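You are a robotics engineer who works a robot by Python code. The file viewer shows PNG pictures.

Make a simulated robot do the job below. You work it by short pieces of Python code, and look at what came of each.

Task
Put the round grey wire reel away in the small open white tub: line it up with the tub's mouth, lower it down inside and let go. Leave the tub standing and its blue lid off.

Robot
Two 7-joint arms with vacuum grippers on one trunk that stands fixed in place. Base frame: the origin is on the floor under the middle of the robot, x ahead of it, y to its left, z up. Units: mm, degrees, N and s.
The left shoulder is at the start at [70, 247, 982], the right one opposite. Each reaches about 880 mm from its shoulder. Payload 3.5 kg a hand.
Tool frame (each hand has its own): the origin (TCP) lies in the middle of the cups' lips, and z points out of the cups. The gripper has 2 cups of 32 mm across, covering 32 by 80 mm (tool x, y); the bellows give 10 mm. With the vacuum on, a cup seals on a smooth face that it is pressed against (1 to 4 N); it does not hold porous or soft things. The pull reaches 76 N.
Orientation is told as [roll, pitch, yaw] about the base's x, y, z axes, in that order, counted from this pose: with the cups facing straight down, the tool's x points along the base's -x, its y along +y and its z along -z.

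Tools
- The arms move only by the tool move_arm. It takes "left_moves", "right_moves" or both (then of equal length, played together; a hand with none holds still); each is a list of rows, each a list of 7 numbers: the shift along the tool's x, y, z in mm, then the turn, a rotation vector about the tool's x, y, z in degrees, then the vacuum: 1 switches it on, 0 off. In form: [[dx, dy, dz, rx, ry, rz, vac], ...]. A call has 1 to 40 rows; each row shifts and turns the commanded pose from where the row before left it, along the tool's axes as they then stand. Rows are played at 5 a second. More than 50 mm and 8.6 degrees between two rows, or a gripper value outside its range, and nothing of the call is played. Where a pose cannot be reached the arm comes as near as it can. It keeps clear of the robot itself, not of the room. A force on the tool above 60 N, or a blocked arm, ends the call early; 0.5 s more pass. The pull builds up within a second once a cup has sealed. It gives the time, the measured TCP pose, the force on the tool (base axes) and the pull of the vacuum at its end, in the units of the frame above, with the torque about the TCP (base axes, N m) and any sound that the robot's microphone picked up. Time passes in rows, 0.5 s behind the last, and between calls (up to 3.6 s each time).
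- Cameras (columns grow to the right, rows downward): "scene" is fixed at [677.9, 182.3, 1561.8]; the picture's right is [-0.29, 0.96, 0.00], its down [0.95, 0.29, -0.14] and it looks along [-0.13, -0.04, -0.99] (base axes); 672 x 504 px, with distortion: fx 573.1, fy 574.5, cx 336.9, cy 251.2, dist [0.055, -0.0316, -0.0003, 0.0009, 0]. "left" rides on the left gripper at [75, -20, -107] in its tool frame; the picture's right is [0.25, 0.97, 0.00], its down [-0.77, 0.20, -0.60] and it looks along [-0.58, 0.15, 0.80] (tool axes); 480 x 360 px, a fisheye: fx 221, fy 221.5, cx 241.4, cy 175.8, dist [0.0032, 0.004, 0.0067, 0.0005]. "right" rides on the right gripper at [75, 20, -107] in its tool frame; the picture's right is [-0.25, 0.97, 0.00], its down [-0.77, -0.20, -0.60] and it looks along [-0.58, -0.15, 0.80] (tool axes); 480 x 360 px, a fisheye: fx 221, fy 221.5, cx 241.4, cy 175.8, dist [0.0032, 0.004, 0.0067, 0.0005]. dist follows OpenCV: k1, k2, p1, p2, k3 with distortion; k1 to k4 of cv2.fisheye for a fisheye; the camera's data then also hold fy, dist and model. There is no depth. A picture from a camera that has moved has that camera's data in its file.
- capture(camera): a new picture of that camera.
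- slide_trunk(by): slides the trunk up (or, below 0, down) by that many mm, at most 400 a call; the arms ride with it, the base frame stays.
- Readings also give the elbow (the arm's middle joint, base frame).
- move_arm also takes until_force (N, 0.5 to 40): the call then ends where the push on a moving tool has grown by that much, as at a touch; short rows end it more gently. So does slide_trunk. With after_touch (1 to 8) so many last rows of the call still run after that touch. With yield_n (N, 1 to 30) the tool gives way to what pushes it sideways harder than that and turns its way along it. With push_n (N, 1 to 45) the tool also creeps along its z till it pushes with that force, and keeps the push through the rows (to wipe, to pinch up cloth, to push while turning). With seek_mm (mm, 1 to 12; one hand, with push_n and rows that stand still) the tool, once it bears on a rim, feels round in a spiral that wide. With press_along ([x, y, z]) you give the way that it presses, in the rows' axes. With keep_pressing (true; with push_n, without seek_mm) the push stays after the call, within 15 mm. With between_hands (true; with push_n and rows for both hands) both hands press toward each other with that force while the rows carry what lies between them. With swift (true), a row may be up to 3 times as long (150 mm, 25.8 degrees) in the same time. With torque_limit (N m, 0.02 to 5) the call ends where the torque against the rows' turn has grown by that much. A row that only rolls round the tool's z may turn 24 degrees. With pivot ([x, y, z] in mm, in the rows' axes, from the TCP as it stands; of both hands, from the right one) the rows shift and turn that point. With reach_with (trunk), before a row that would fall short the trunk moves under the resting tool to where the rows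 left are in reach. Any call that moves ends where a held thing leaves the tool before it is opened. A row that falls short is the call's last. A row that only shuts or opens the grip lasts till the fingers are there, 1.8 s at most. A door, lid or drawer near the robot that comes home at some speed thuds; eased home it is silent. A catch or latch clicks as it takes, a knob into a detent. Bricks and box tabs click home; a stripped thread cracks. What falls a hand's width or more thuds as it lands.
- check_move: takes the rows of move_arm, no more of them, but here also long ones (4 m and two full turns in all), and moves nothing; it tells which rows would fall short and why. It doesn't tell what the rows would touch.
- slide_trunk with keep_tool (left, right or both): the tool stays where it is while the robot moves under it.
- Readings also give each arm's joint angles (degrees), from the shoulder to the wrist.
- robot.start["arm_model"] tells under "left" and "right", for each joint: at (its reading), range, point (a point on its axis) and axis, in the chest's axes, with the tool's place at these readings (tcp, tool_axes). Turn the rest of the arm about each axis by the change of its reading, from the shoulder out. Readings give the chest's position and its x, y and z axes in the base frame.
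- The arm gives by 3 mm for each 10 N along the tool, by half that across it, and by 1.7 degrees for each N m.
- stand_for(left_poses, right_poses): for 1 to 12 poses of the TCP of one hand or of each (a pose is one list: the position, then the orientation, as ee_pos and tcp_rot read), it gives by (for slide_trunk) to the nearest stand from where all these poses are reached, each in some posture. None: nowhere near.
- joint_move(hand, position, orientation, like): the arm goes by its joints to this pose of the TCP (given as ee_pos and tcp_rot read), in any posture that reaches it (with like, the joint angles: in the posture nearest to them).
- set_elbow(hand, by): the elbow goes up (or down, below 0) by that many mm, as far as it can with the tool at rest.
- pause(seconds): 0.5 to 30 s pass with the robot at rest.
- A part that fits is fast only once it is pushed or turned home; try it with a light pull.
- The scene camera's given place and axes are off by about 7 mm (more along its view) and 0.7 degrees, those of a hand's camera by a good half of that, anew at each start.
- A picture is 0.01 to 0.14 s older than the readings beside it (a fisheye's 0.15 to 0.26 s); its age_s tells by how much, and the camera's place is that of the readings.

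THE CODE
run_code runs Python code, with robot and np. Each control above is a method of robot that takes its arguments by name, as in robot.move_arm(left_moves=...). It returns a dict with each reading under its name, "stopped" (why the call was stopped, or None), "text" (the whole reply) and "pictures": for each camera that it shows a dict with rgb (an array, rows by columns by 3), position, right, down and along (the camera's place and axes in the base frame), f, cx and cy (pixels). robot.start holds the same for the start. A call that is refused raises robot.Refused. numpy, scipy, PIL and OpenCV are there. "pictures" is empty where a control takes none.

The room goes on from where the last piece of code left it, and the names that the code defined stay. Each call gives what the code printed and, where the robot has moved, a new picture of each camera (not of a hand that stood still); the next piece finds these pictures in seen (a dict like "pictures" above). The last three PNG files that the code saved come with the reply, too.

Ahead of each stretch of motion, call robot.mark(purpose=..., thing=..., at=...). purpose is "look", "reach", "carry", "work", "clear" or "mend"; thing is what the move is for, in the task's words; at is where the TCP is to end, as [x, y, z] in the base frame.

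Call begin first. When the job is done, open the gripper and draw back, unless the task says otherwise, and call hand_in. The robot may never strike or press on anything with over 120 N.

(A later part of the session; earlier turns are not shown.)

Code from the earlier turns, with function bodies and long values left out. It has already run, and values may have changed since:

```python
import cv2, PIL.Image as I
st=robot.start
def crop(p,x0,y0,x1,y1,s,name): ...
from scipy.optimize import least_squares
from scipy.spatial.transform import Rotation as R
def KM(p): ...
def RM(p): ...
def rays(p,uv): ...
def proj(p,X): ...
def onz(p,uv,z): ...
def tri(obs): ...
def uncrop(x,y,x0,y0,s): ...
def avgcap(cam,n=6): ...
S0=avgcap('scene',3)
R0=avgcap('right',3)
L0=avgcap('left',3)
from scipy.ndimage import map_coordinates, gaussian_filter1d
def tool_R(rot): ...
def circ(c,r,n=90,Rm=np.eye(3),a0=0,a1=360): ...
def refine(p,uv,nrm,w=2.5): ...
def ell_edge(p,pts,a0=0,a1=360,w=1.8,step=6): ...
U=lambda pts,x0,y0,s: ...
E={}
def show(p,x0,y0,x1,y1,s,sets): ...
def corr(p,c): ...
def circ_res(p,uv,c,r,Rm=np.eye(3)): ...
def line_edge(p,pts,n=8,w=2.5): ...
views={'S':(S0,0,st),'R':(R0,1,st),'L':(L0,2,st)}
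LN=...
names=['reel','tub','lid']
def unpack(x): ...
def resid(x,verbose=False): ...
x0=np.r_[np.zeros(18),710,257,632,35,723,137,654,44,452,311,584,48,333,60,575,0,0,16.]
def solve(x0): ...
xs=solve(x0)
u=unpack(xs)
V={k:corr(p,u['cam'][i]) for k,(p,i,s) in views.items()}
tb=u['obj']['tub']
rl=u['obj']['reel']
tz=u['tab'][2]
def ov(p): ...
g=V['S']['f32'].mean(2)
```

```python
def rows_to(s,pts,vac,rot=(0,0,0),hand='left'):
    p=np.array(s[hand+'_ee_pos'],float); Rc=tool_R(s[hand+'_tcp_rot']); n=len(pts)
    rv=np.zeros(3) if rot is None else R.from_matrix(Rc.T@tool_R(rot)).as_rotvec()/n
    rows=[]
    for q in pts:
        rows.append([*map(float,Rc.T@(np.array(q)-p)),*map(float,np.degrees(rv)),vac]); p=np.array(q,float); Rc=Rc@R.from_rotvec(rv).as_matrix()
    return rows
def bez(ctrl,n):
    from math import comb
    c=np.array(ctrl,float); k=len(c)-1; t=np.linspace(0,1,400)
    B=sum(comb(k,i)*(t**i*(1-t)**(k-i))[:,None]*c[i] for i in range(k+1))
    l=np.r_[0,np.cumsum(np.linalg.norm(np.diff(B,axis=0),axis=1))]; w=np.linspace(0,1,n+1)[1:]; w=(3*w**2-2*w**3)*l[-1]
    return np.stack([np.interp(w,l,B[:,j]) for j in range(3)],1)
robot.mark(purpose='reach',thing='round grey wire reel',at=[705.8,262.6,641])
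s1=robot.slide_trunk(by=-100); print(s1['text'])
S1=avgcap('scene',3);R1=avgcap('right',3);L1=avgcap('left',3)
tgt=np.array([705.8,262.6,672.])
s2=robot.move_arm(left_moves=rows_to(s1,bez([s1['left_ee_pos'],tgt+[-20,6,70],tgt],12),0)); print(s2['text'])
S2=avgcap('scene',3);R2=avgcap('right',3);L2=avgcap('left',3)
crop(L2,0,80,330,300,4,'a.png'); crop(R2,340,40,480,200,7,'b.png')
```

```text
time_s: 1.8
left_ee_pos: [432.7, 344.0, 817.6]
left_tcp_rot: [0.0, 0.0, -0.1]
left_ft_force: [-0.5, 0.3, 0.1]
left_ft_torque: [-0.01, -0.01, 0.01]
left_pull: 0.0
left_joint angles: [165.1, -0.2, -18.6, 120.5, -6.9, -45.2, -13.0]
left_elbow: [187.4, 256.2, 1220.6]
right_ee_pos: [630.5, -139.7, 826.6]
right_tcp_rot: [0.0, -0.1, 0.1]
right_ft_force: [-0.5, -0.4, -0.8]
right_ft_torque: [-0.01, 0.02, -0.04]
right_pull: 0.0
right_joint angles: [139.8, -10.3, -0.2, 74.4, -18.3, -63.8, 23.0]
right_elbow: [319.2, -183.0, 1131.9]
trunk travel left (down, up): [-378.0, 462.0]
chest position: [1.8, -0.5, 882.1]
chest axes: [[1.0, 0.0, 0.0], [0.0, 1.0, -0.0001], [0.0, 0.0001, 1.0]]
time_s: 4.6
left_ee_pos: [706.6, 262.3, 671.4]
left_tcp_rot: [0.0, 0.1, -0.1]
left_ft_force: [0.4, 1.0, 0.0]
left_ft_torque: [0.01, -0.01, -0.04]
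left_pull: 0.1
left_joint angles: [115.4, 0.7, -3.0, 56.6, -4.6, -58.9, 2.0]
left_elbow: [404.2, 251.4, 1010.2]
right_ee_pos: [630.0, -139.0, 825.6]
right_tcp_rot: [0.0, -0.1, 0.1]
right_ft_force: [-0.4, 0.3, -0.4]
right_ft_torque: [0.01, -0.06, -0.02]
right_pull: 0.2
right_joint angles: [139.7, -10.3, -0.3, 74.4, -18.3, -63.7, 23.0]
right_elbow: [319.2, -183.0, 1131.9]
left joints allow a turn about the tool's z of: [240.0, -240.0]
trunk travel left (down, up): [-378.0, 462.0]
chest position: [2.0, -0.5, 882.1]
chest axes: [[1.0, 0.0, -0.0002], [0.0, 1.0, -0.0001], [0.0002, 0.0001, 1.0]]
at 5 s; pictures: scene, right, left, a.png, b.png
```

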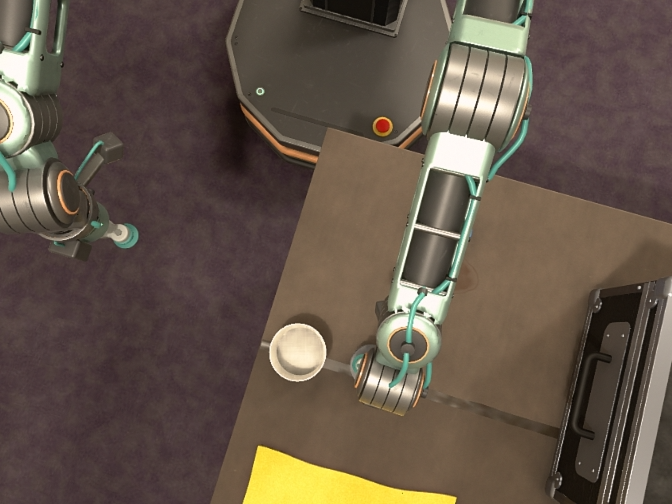

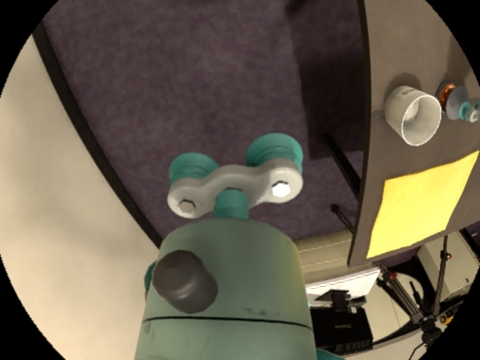

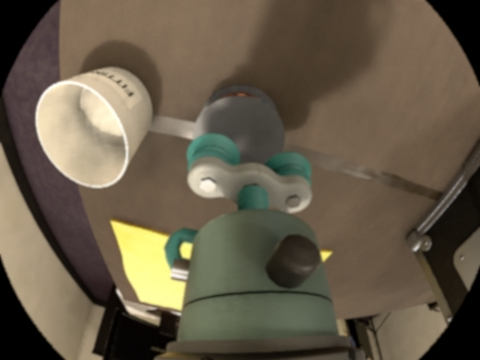

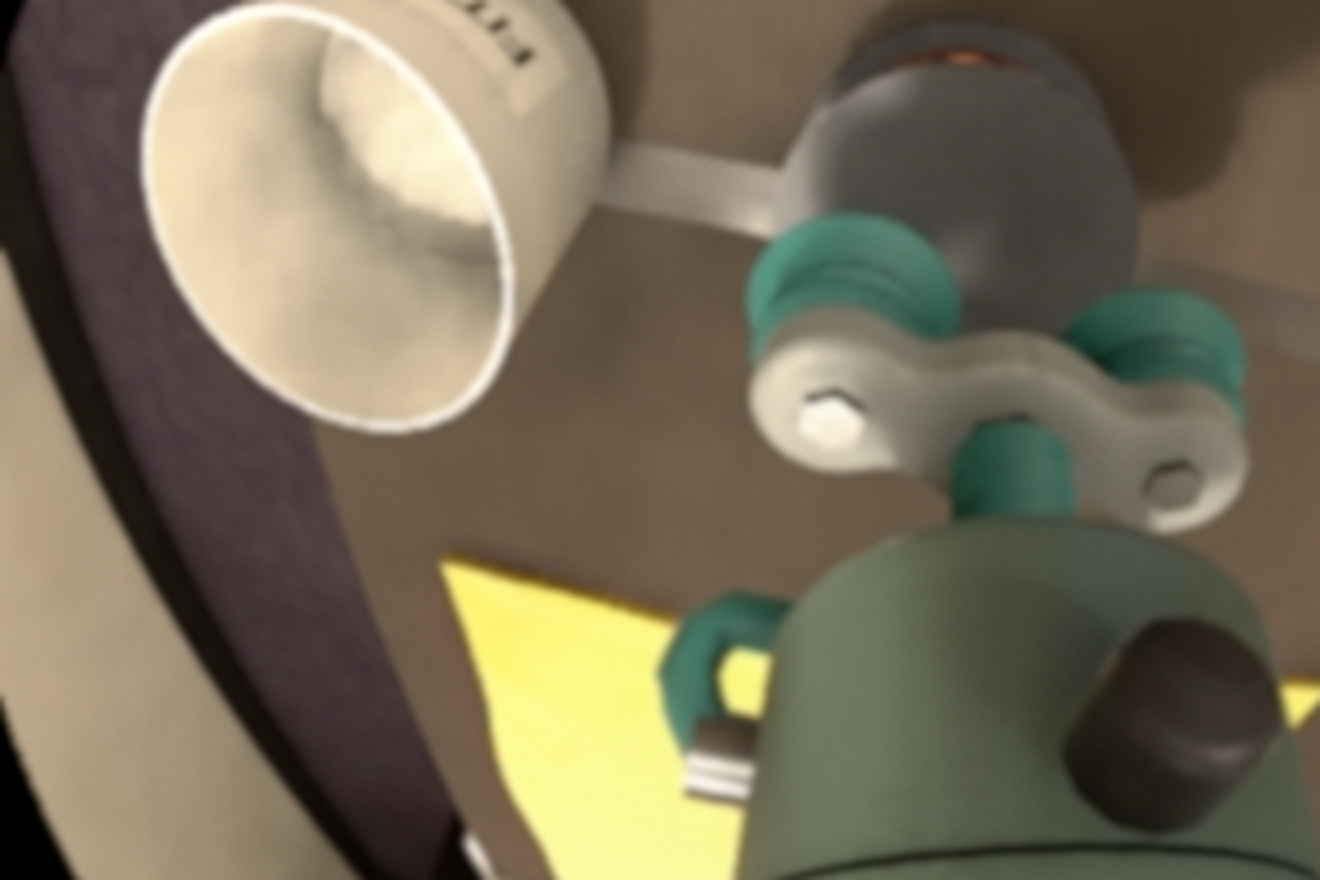

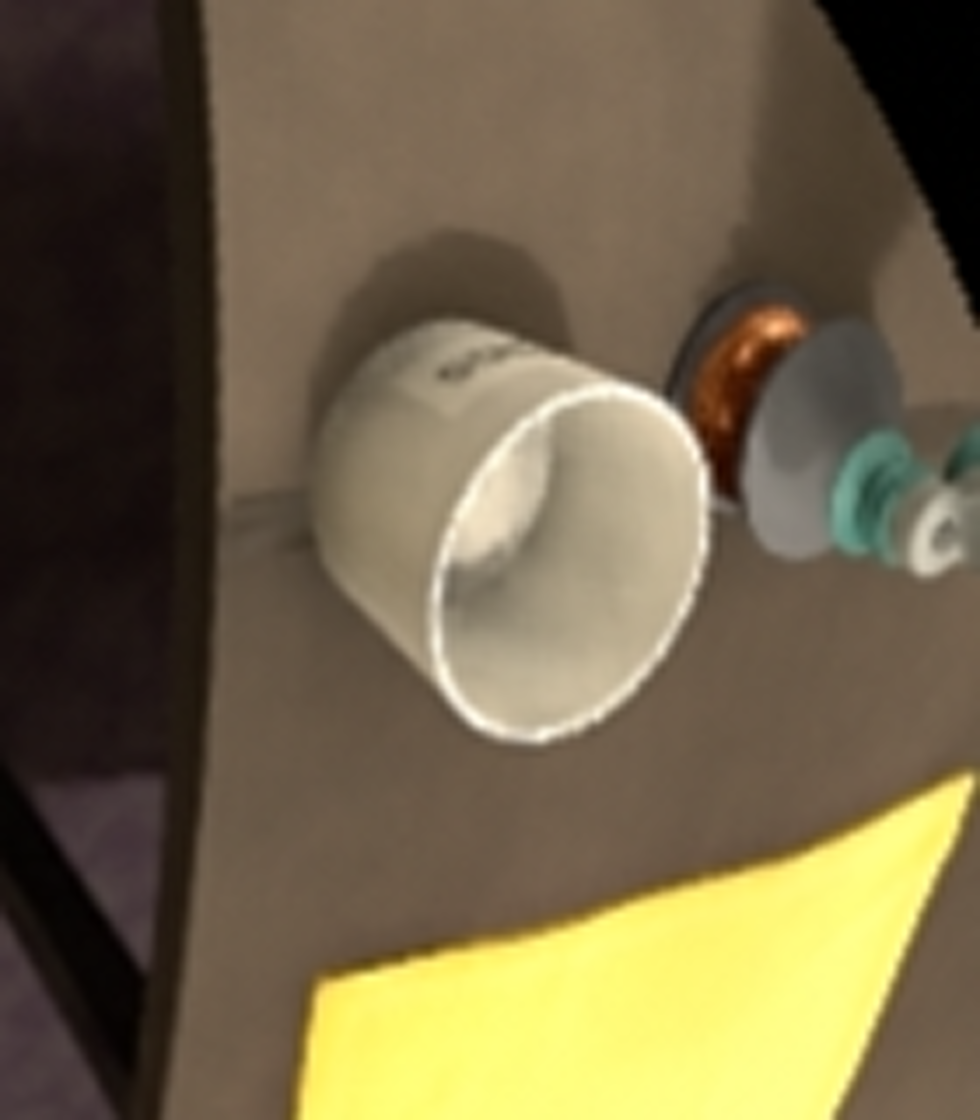

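```python
views.update({'S1':(S1,0,s1),'R1':(R1,1,s1),'L1':(L1,2,s1),'S2':(S2,0,s2),'R2':(R2,1,s2),'L2':(L2,2,s2)})
for k in ('L1','L2','R1','R2'):
    p,i,s=views[k]; h='left' if k[0]=='L' else 'right'
    print(k,tool_R(s[h+'_tcp_rot']).T@(p['position']-s[h+'_ee_pos']))
V={k:corr(p,u['cam'][i]) for k,(p,i,s) in views.items()}
def model_pts(p,c,r,a0=0,a1=360,n=50):
    uv=proj(p,circ(c,r,n,a0=a0,a1=a1)); t=proj(p,circ(c,r,n,a0=a0+1,a1=a1+1))-uv
    nn=np.c_[t[:,1],-t[:,0]]; nn/=np.linalg.norm(nn,axis=1)[:,None]; return uv,nn
def medge(p,c,r,a0=0,a1=360,n=50,w=2): return refine(p,*model_pts(p,c,r,a0,a1,n),w)[0]
def mridge(p,c,r,a0=0,a1=360,n=60,w=3):
    uv,nn=model_pts(p,c,r,a0,a1,n); im=p['f32'][:,:,2]; t=np.arange(-w-2,w+2.01,.2); out=[]
    from scipy.special import erf
    for q,m in zip(uv,nn):
        xy=q+t[:,None]*m; pr=(map_coordinates(im,[xy[:,1],xy[:,0]],order=1)/255)**2.2
        f=lambda z:z[0]+z[1]*erf((t-z[3])/z[4]/1.414)+z[2]*np.exp(-(t-z[3])**2/2/z[4]**2)-pr
        z=least_squares(f,[pr.mean(),0,.3,t[pr.argmax()],1.]).x; out.append(q+z[3]*m)
    return np.array(out)
E['L2','reel']=medge(V['L2'],rl[:3],rl[3],80,262,w=3)
E['L2','tub']=mridge(V['L2'],tb[:3],43)
E['R1','tub']=mridge(V['R1'],tb[:3],43,w=1.5); E['R','tub']=mridge(V['R'],tb[:3],43,w=1.5); E['S','tub']=mridge(V['S'],tb[:3],43,w=1.5)
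E.pop(('L','tub'),None)
E['R1','reel']=medge(V['R1'],rl[:3],rl[3],w=1.5)
E['L1','lid']=medge(V['L1'],u['obj']['lid'][:3],u['obj']['lid'][3])
E['S1','R+']=medge(V['S1'],np.array(s1['right_ee_pos'])+[0,24,0],16.3,-40,170,30)
E['S1','L-']=medge(V['S1'],np.array(s1['left_ee_pos'])+[0,-24,0],16.3,-140,50,30)
I.fromarray(show(L2,25,55,325,220,5,[v for k,v in E.items() if k[0]=='L2']+[proj(V['L2'],circ(rl[:3],rl[3]))])).save('a.png')
I.fromarray(show(R1,370,70,480,160,10,[v for k,v in E.items() if k[0]=='R1'])).save('b.png')
I.fromarray(np.vstack([show(S1,90,150,520,270,3,[v for k,v in E.items() if k[0]=='S1']),show(L1,20,50,450,260,3,[v for k,v in E.items() if k[0]=='L1'])])).save('c.png')
xs=solve(xs)
```

```text
L1 [  72.87  -19.73 -107.1 ]
L2 [  74.26  -18.93 -107.67]
R1 [  73.48   18.03 -107.33]
R2 [  73.78   18.43 -107.53]
S reel 60 0.24 0.19
S tub 60 0.01 0.19
R reel 60 0.13 0.32
R tub 60 -0.07 0.2
L reel 40 0.31 0.17
S lid 60 -0.12 0.23
L lid 60 0.12 0.15
R R+ 32 -0.03 0.22
R R- 27 0.06 0.29
L L- 32 0.01 0.15
L L+ 26 0.15 0.13
S R+ 38 -0.1 0.3
S L- 33 -0.06 0.2
L2 reel 50 0.48 1.39
L2 tub 60 0.02 0.12
R1 tub 60 0.09 0.28
R1 reel 50 0.15 0.24
L1 lid 50 0.02 0.23
S1 R+ 30 0.24 0.34
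S1 L- 30 0.1 0.29
S side 12 0.05 0.16
S side2 12 0.26 0.1
S near 8 0.13 0.13
S near2 8 0.03 0.14
L side 15 -0.29 0.12
L near 20 -0.26 0.56
R side 10 0.12 0.09
R side2 15 -0.47 0.72
{'cam': array([[  7.87,  -5.09, -10.96,  -0.08,   0.03,  -0.16],
       [  6.07,  -0.26,   3.94,  -0.29,  -0.05,   0.19],
       [ -4.87,   2.54,  -5.38,   0.15,   0.19,   0.11]]), 'obj': {'reel': array([706.32, 255.07, 642.19,  33.83]), 'tub': array([717.75, 137.4 , 667.72,  43.06]), 'lid': array([449.97, 309.23, 620.64,  47.77])}, 'tab': array([334.05,  69.59, 607.  ,   0.02]), 'cupz': np.float64(-0.3850291011569161), 'cupr': np.float64(16.405612699724117)}
sd {'cam': array([[1.28, 0.87, 0.8 , 0.07, 0.09, 0.03],
       [0.17, 0.49, 0.64, 0.11, 0.07, 0.06],
       [0.17, 0.45, 0.65, 0.05, 0.07, 0.08]]), 'obj': {'reel': array([0.33, 0.18, 0.96, 0.19]), 'tub': array([0.28, 0.2 , 0.8 , 0.16]), 'lid': array([0.28, 0.31, 1.12, 0.24])}, 'tab': array([0.67, 0.61, 1.32, 0.08]), 'cupz': np.float64(0.6993113712228024), 'cupr': np.float64(0.09750068399588412)}
at 5 s; pictures: a.png, b.png, c.png
```

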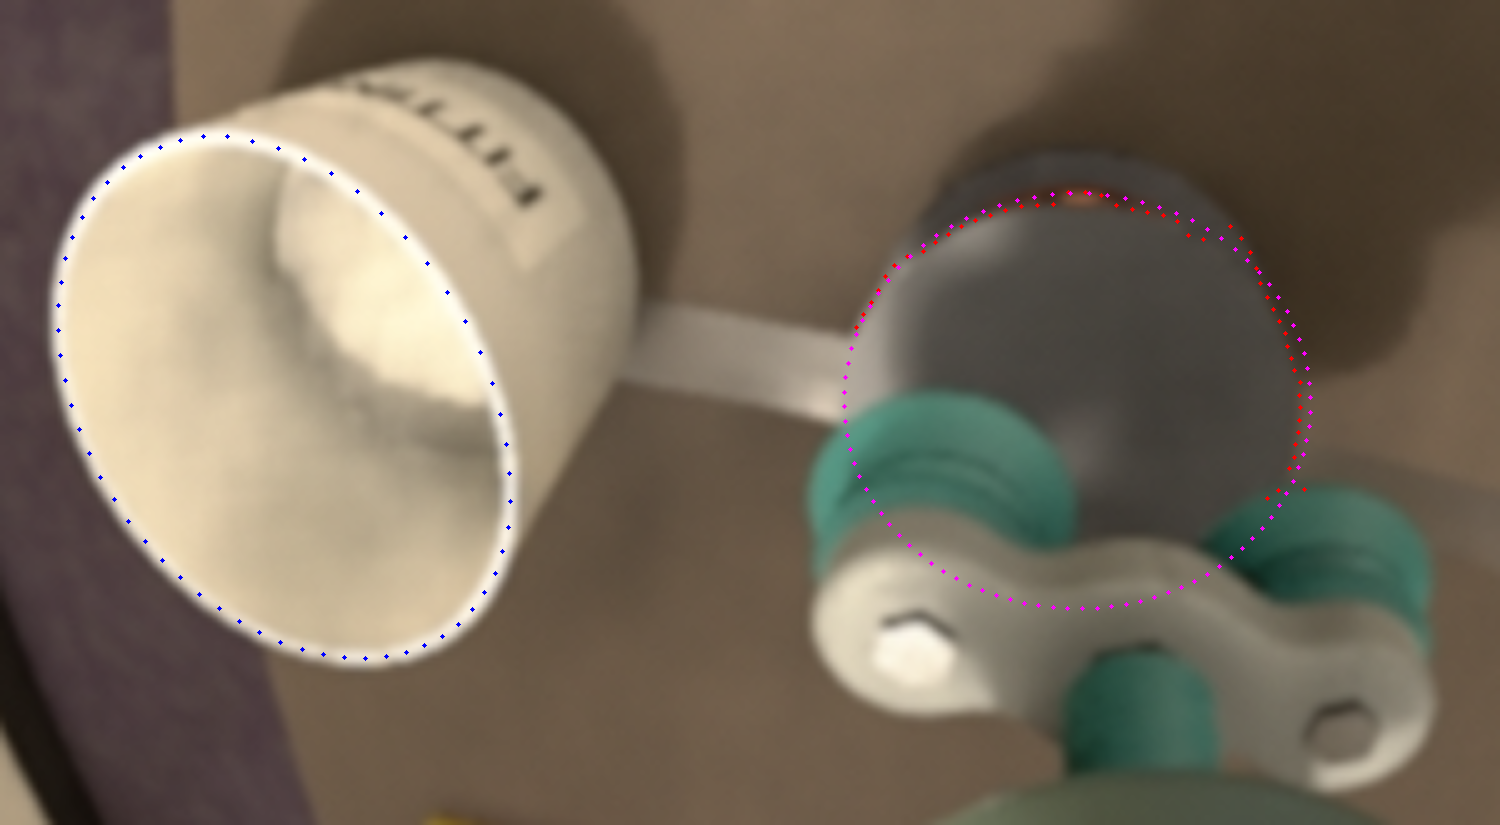

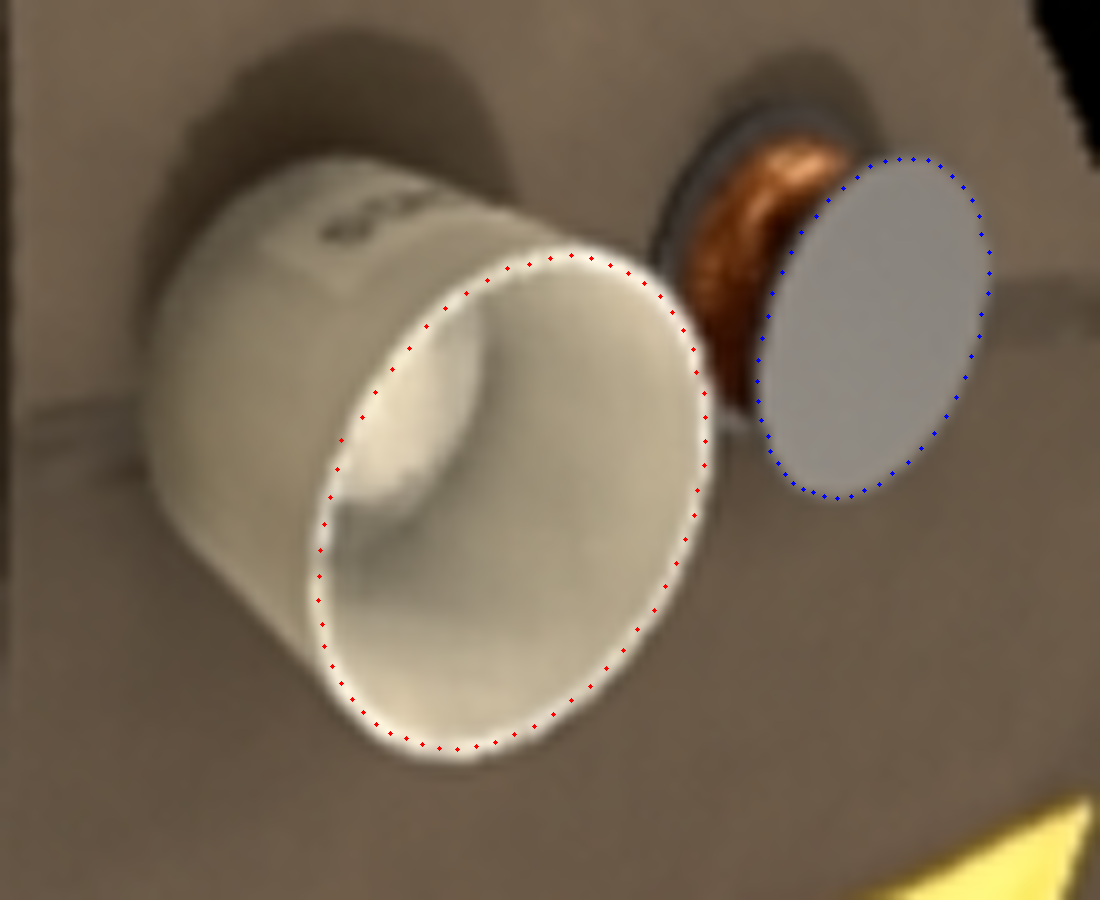

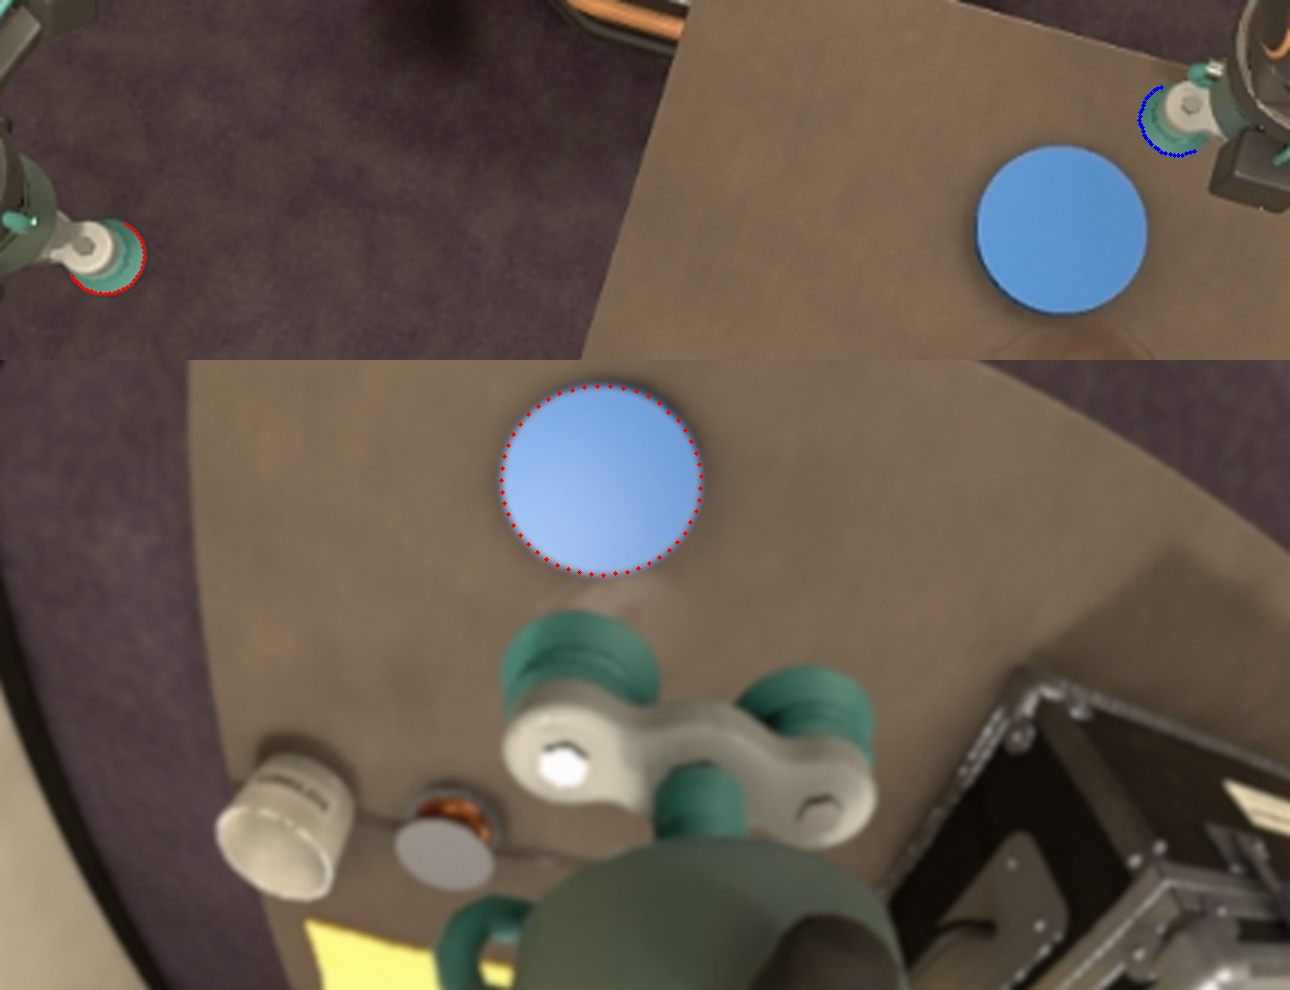

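```python
print(R0['position'],R1['position'],R2['position'],L0['position'],L1['position'],L2['position'])
u=unpack(xs); V={k:corr(p,u['cam'][i]) for k,(p,i,s) in views.items()}
tb=u['obj']['tub']; rl=u['obj']['reel']; tz=u['tab'][2]
E['L2','reel']=np.vstack([medge(V['L2'],rl[:3],rl[3],88,128,14,w=2),medge(V['L2'],rl[:3],rl[3],238,260,10,w=2),medge(V['L2'],rl[:3],rl[3],205,228,8,w=2)])
xs=solve(xs)
u=unpack(xs); V={k:corr(p,u['cam'][i]) for k,(p,i,s) in views.items()}
tb=u['obj']['tub']; rl=u['obj']['reel']; tz=u['tab'][2]
def silh(p,uv):
    d=rays(p,uv); o=p['position']-[tb[0],tb[1],0]; t=-(d[:,:2]@o[:2])/(d[:,:2]**2).sum(1); X=o+d*t[:,None]
    return np.c_[X[:,2],np.hypot(X[:,0],X[:,1])]
e1=line_edge(L2,U([(522,535),(610,395)],25,55,5),8,2); e2=line_edge(L2,U([(235,115),(400,63)],25,55,5),8,2)
e3=line_edge(R1,U([(305,655),(180,530)],370,70,10),8,1.5); e4=line_edge(R1,U([(540,225),(390,165)],370,70,10),8,1.5)
for v,e in (('L2',e1),('L2',e2),('R1',e3),('R1',e4)): print(v,silh(V[v],e).T)
eb=medge(V['L2'],[*tb[:2],tz],41,80,190,12,w=3); X=onz(V['L2'],eb,tz); print(np.hypot(*(X[:,:2]-tb[:2]).T))
p=dict(V['L2']); p['rgb']=(255*(p['f32']/255)**.7).astype(np.uint8)
I.fromarray(show(p,180,70,320,200,9,[E['L2','reel'],proj(p,circ(rl[:3],rl[3],45)),proj(p,circ([*rl[:2],tz],rl[3],45))])).save('a.png')
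p=V['L2']
I.fromarray(show(p,25,55,170,200,8,[proj(p,circ(tb[:3],42,45)),proj(p,circ(tb[:3],44,45)),proj(p,circ([*tb[:2],tz],41,45)),proj(p,circ([*tb[:2],tz+2],39,45)),e1,e2])).save('b.png')
```

```text
[ 557.7 -121.  1033.4] [ 556.8 -121.8  933.8] [ 556.  -120.7  933. ] [ 359.1  324.4 1025.4] [359.8 324.4 924.7] [632.5 243.5 779.2]
S reel 60 0.16 0.22
S tub 60 -0.01 0.22
R reel 60 0.09 0.31
R tub 60 -0.08 0.18
L reel 40 0.26 0.16
S lid 60 -0.13 0.22
L lid 60 0.12 0.14
R R+ 32 -0.06 0.22
R R- 27 0.09 0.29
L L- 32 -0.02 0.16
L L+ 26 0.19 0.14
S R+ 38 -0.11 0.28
S L- 33 -0.08 0.2
L2 reel 32 0.01 0.48
L2 tub 60 0.04 0.12
R1 tub 60 0.09 0.27
R1 reel 50 0.11 0.23
L1 lid 50 0.03 0.24
S1 R+ 30 0.22 0.31
S1 L- 30 0.13 0.3
S side 12 0.06 0.16
S side2 12 0.29 0.1
S near 8 0.15 0.13
S near2 8 0.07 0.14
L side 15 -0.34 0.11
L near 20 -0.33 0.53
R side 10 0.16 0.11
R side2 15 -0.54 0.73
{'cam': array([[  8.68,  -5.4 , -10.87,  -0.05,   0.09,  -0.16],
       [  6.05,  -0.23,   3.9 ,  -0.31,  -0.05,   0.12],
       [ -4.74,   2.43,  -5.46,   0.19,   0.24,   0.2 ]]), 'obj': {'reel': array([706.5 , 254.81, 642.91,  33.92]), 'tub': array([717.83, 137.39, 667.96,  43.08]), 'lid': array([450.21, 308.93, 620.83,  47.76])}, 'tab': array([334.54,  69.49, 607.76,   0.02]), 'cupz': np.float64(-0.38280867083442127), 'cupr': np.float64(16.42815530907774)}
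sd {'cam': array([[1.27, 0.86, 0.79, 0.07, 0.09, 0.03],
       [0.17, 0.49, 0.64, 0.11, 0.07, 0.06],
       [0.17, 0.45, 0.65, 0.05, 0.07, 0.08]]), 'obj': {'reel': array([0.33, 0.16, 0.95, 0.18]), 'tub': array([0.28, 0.19, 0.8 , 0.16]), 'lid': array([0.28, 0.32, 1.12, 0.24])}, 'tab': array([0.68, 0.61, 1.32, 0.08]), 'cupz': np.float64(0.6996421843857602), 'cupr': np.float64(0.09750698538695678)}
L2 [[651.67 646.96 641.76 636.35 630.67 624.7  618.51 611.98]
 [ 42.02  42.83  42.47  42.16  41.73  41.16  40.83  40.37]]
L2 [[648.4  643.44 638.13 632.58 626.66 619.96 614.35 607.3 ]
 [ 42.72  42.74  42.38  42.04  41.44  39.61  41.15  40.1 ]]
R1 [[647.5  642.18 636.75 631.24 625.61 619.88 614.   608.01]
 [ 42.51  42.27  42.18  41.53  41.22  40.71  40.54  40.35]]
R1 [[646.44 641.61 636.74 631.74 626.72 621.65 616.42 611.07]
 [ 44.16  43.49  43.16  42.49  42.34  42.38  42.07  41.59]]
[39.45 39.44 40.03 39.83 40.03 39.94 39.86 39.97 39.79 39.72 39.82 39.83]
at 5 s; pictures: a.png, b.png
```

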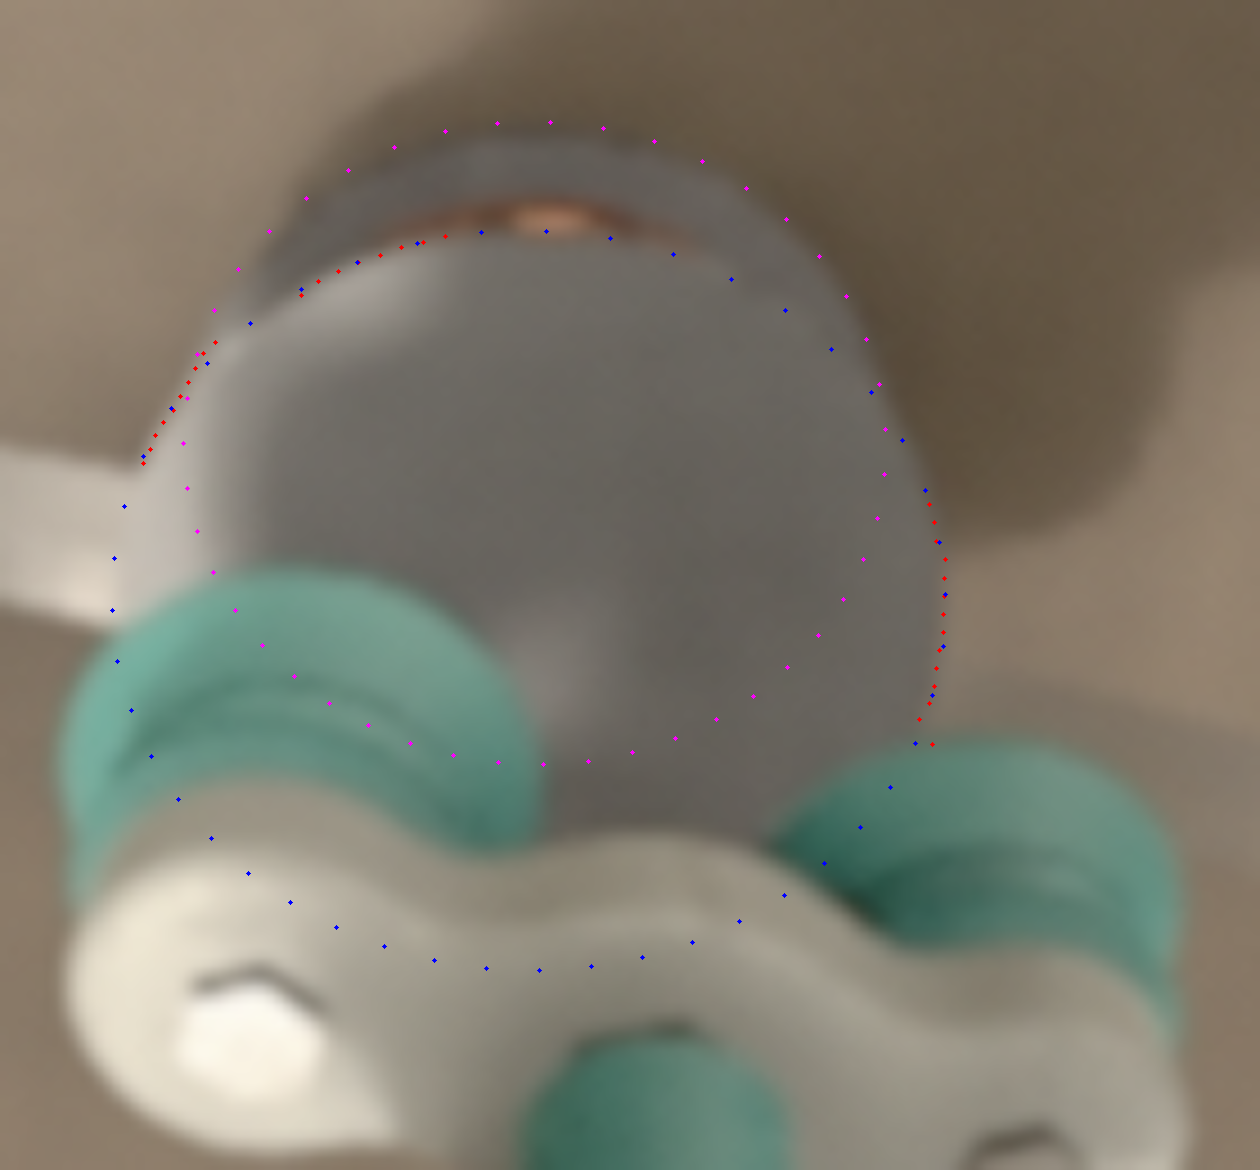

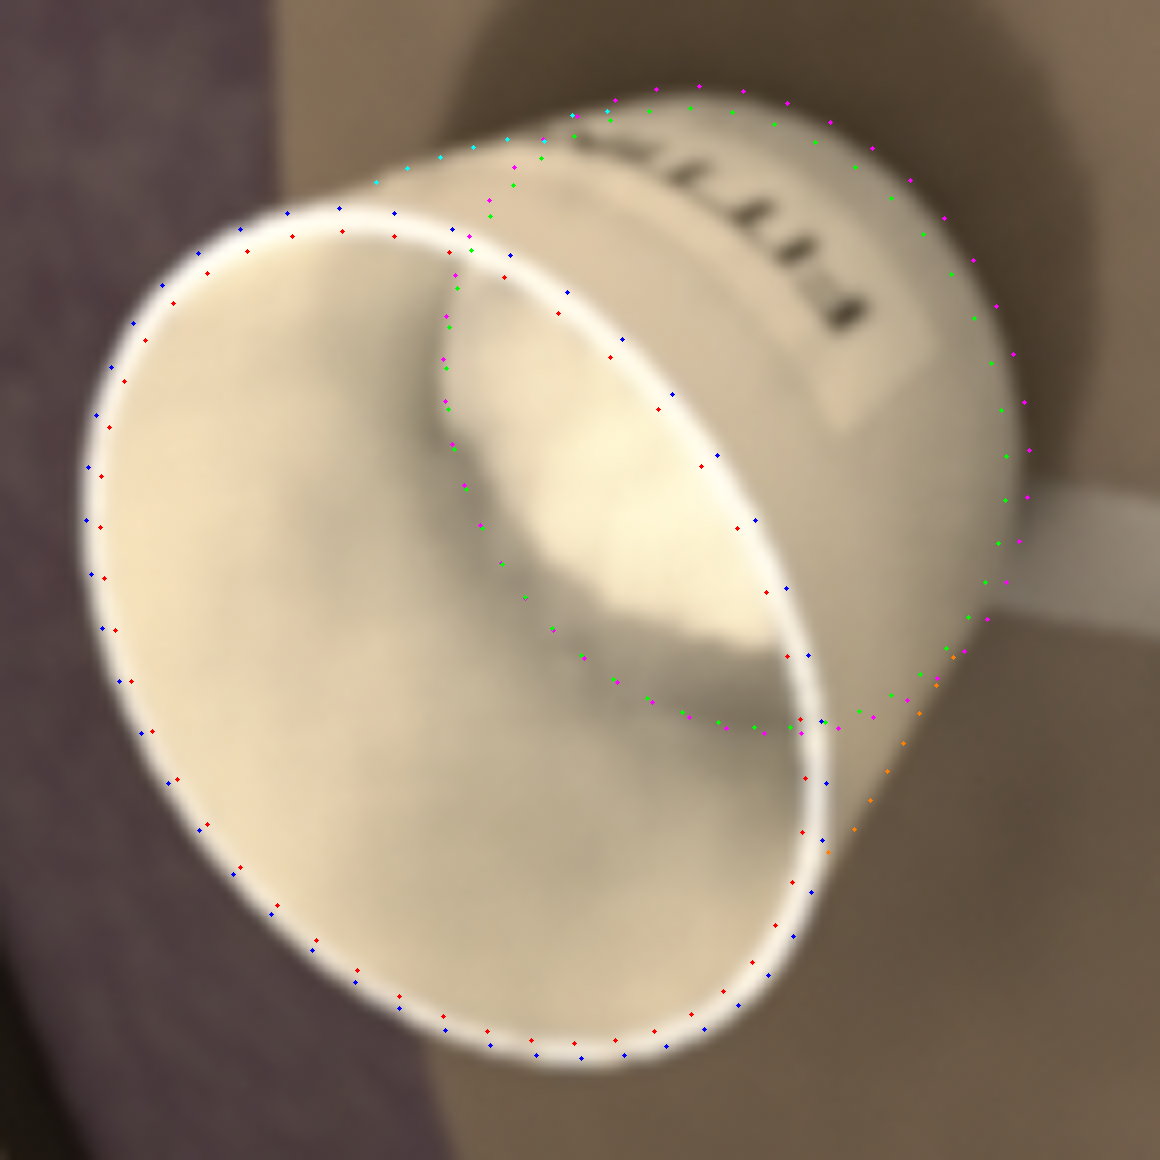

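```python
off=tool_R(st['left_tcp_rot']).T@(L0['position']-st['left_ee_pos'])
def tcp_cam(p,s): return p['position']-tool_R(s['left_tcp_rot'])@off
t2=tcp_cam(L2,s2); print(t2, rl[:3]-t2)
goal=np.array([rl[0],rl[1]+6.9,649.])
dl=goal-t2; print(dl)
p0=np.array(s2['left_ee_pos'])
s3=robot.move_arm(left_moves=rows_to(s2,bez([p0,p0+dl],4),0,rot=None)); print(s3['text'])
L3=avgcap('left',4); R3=avgcap('right',2)
p=corr(L3,u['cam'][2]); t3=tcp_cam(L3,s3); print(t3)
e=np.vstack([medge(p,rl[:3],rl[3],115,145,12,w=2.5),medge(p,rl[:3],rl[3],160,235,20,w=2.5)])
X=onz(p,e,rl[2]); f=least_squares(lambda c:np.hypot(*(X[:,:2]-c).T)-rl[3],rl[:2],loss='soft_l1',f_scale=.3); print(f.x,f.x-t3[:2],f.fun)
p['rgb']=(255*(p['f32']/255)**.7).astype(np.uint8)
I.fromarray(show(p,170,80,320,210,8,[e,proj(p,circ(rl[:3],rl[3],45)),proj(p,circ([t3[0],t3[1]-24,rl[2]],16,45))])).save('a.png')
crop(R3,400,70,480,140,12,'b.png')
```

```text
[706.81 263.4  671.27] [ -0.32  -8.59 -28.36]
[ -0.32  -1.69 -22.27]
time_s: 5.7
left_ee_pos: [707.5, 261.4, 647.8]
left_tcp_rot: [0.0, 0.0, -0.1]
left_ft_force: [0.7, 1.0, 0.4]
left_ft_torque: [0.01, 0.01, 0.01]
left_pull: 0.1
left_joint angles: [113.3, 0.6, -2.9, 56.4, -4.4, -56.9, 2.1]
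left_elbow: [411.1, 254.0, 997.8]
right_ee_pos: [629.9, -139.0, 825.6]
right_tcp_rot: [0.0, -0.1, 0.1]
right_ft_force: [-0.6, -0.3, 1.1]
right_ft_torque: [-0.02, 0.03, -0.02]
right_pull: 0.1
right_joint angles: [139.7, -10.3, -0.3, 74.4, -18.3, -63.7, 23.0]
right_elbow: [319.2, -183.0, 1131.9]
left joints allow a turn about the tool's z of: [240.0, -240.0]
trunk travel left (down, up): [-378.0, 462.0]
chest position: [1.9, -0.6, 882.1]
chest axes: [[1.0, 0.0, -0.0001], [0.0, 1.0, 0.0], [0.0001, 0.0, 1.0]]
[706.6 261.2 647.3]
[704.84 254.82] [-1.76 -6.38] [-0.1  -0.17 -0.05  0.07 -0.06  0.18 -0.    0.24  0.3   0.24  0.25  0.2
 -0.06 -0.1  -0.13 -0.14 -0.16 -0.16 -0.16 -0.15 -0.13 -0.11 -0.08 -0.04
  0.01  0.06  0.12  0.18  0.25  0.14  0.11  0.07]
at 6 s; pictures: scene, left, a.png, b.png
```

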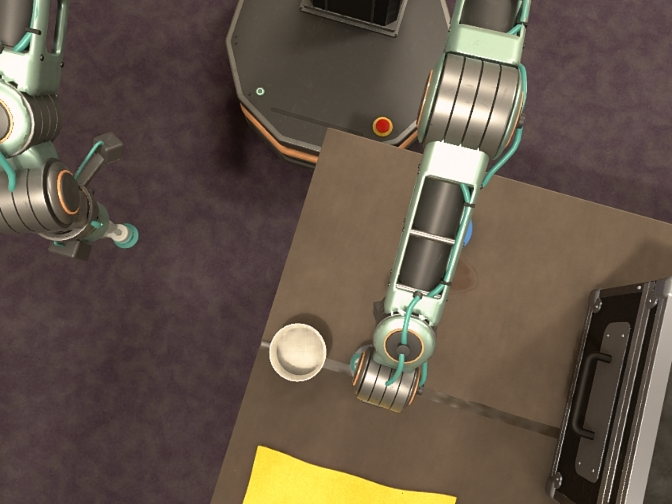

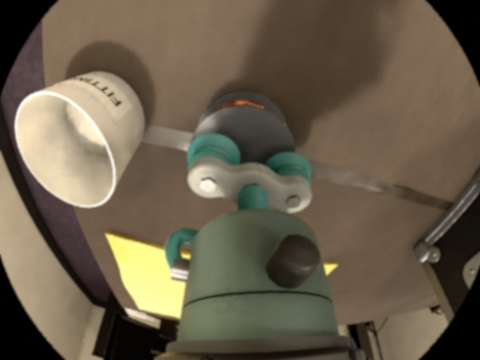

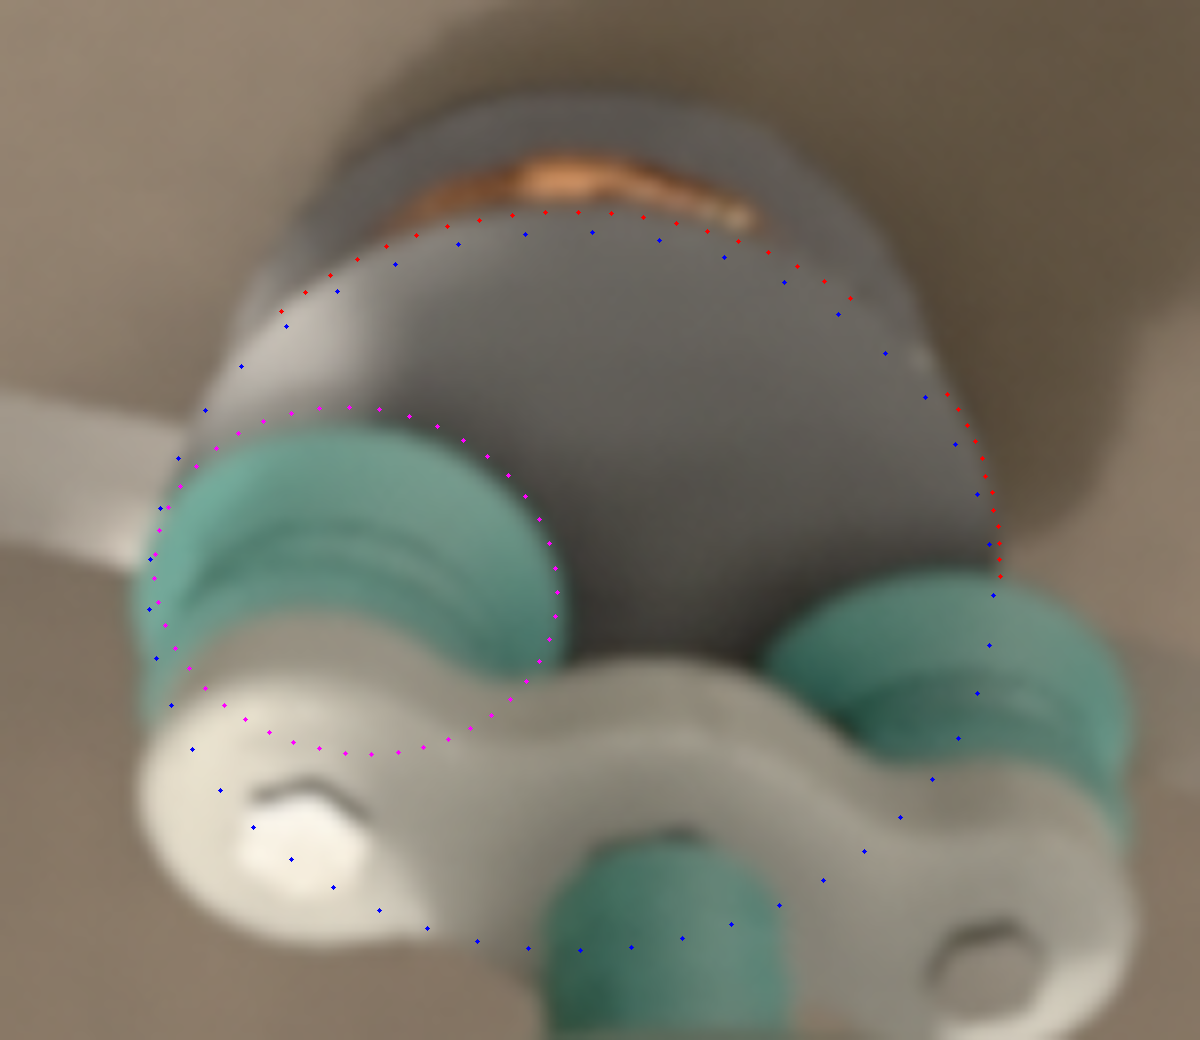

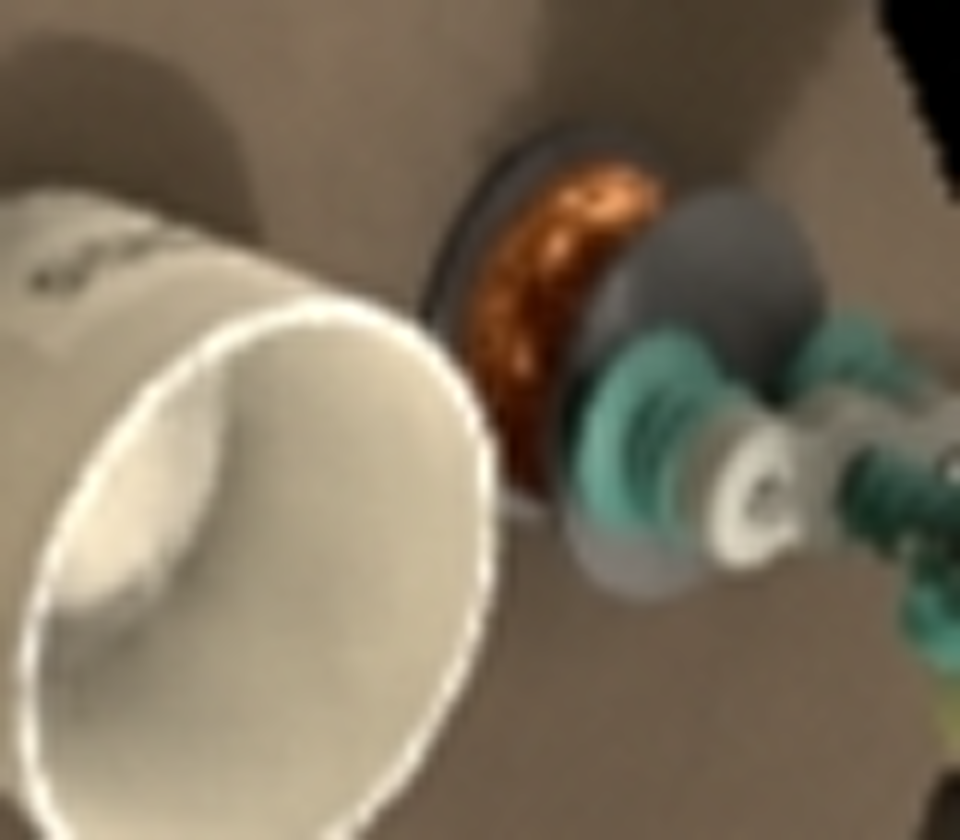

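```python
rows=[[0.7,0.6,2,0,0,0,1]]+[[0,0,2,0,0,0,1]]*6
s4=robot.move_arm(left_moves=rows,until_force=5); print(s4['text'])
L4=avgcap('left',3); R4=avgcap('right',2)
crop(L4,170,80,320,210,8,'a.png'); crop(R4,400,70,480,140,12,'b.png')
```

```text
time_s: 7.4
left_ee_pos: [706.3, 260.9, 644.4]
left_tcp_rot: [-0.7, 0.0, -0.1]
left_ft_force: [-0.1, -0.6, -0.1]
left_ft_torque: [-0.22, -0.01, 0.01]
left_pull: 37.6
left_joint angles: [112.8, 1.0, -2.5, 56.2, -4.7, -56.6, 2.0]
left_elbow: [410.7, 255.3, 990.9]
right_ee_pos: [629.8, -139.2, 825.6]
right_tcp_rot: [0.0, -0.1, 0.1]
right_ft_force: [0.3, -0.2, 0.9]
right_ft_torque: [-0.01, 0.0, 0.01]
right_pull: 0.1
right_joint angles: [139.7, -10.3, -0.3, 74.4, -18.3, -63.7, 23.0]
right_elbow: [319.2, -183.0, 1131.9]
left joints allow a turn about the tool's z of: [240.0, -240.0]
trunk travel left (down, up): [-378.0, 462.0]
chest position: [1.8, -0.7, 882.1]
chest axes: [[1.0, 0.0, 0.0], [0.0, 1.0, 0.0001], [0.0, -0.0001, 1.0]]
stopped in row 6 (left hand): the force on the tool changed by as much as was asked; the commanded pose now lies on the row's line, as far along as the tool got
at 7 s; pictures: scene, left, a.png, b.png
```

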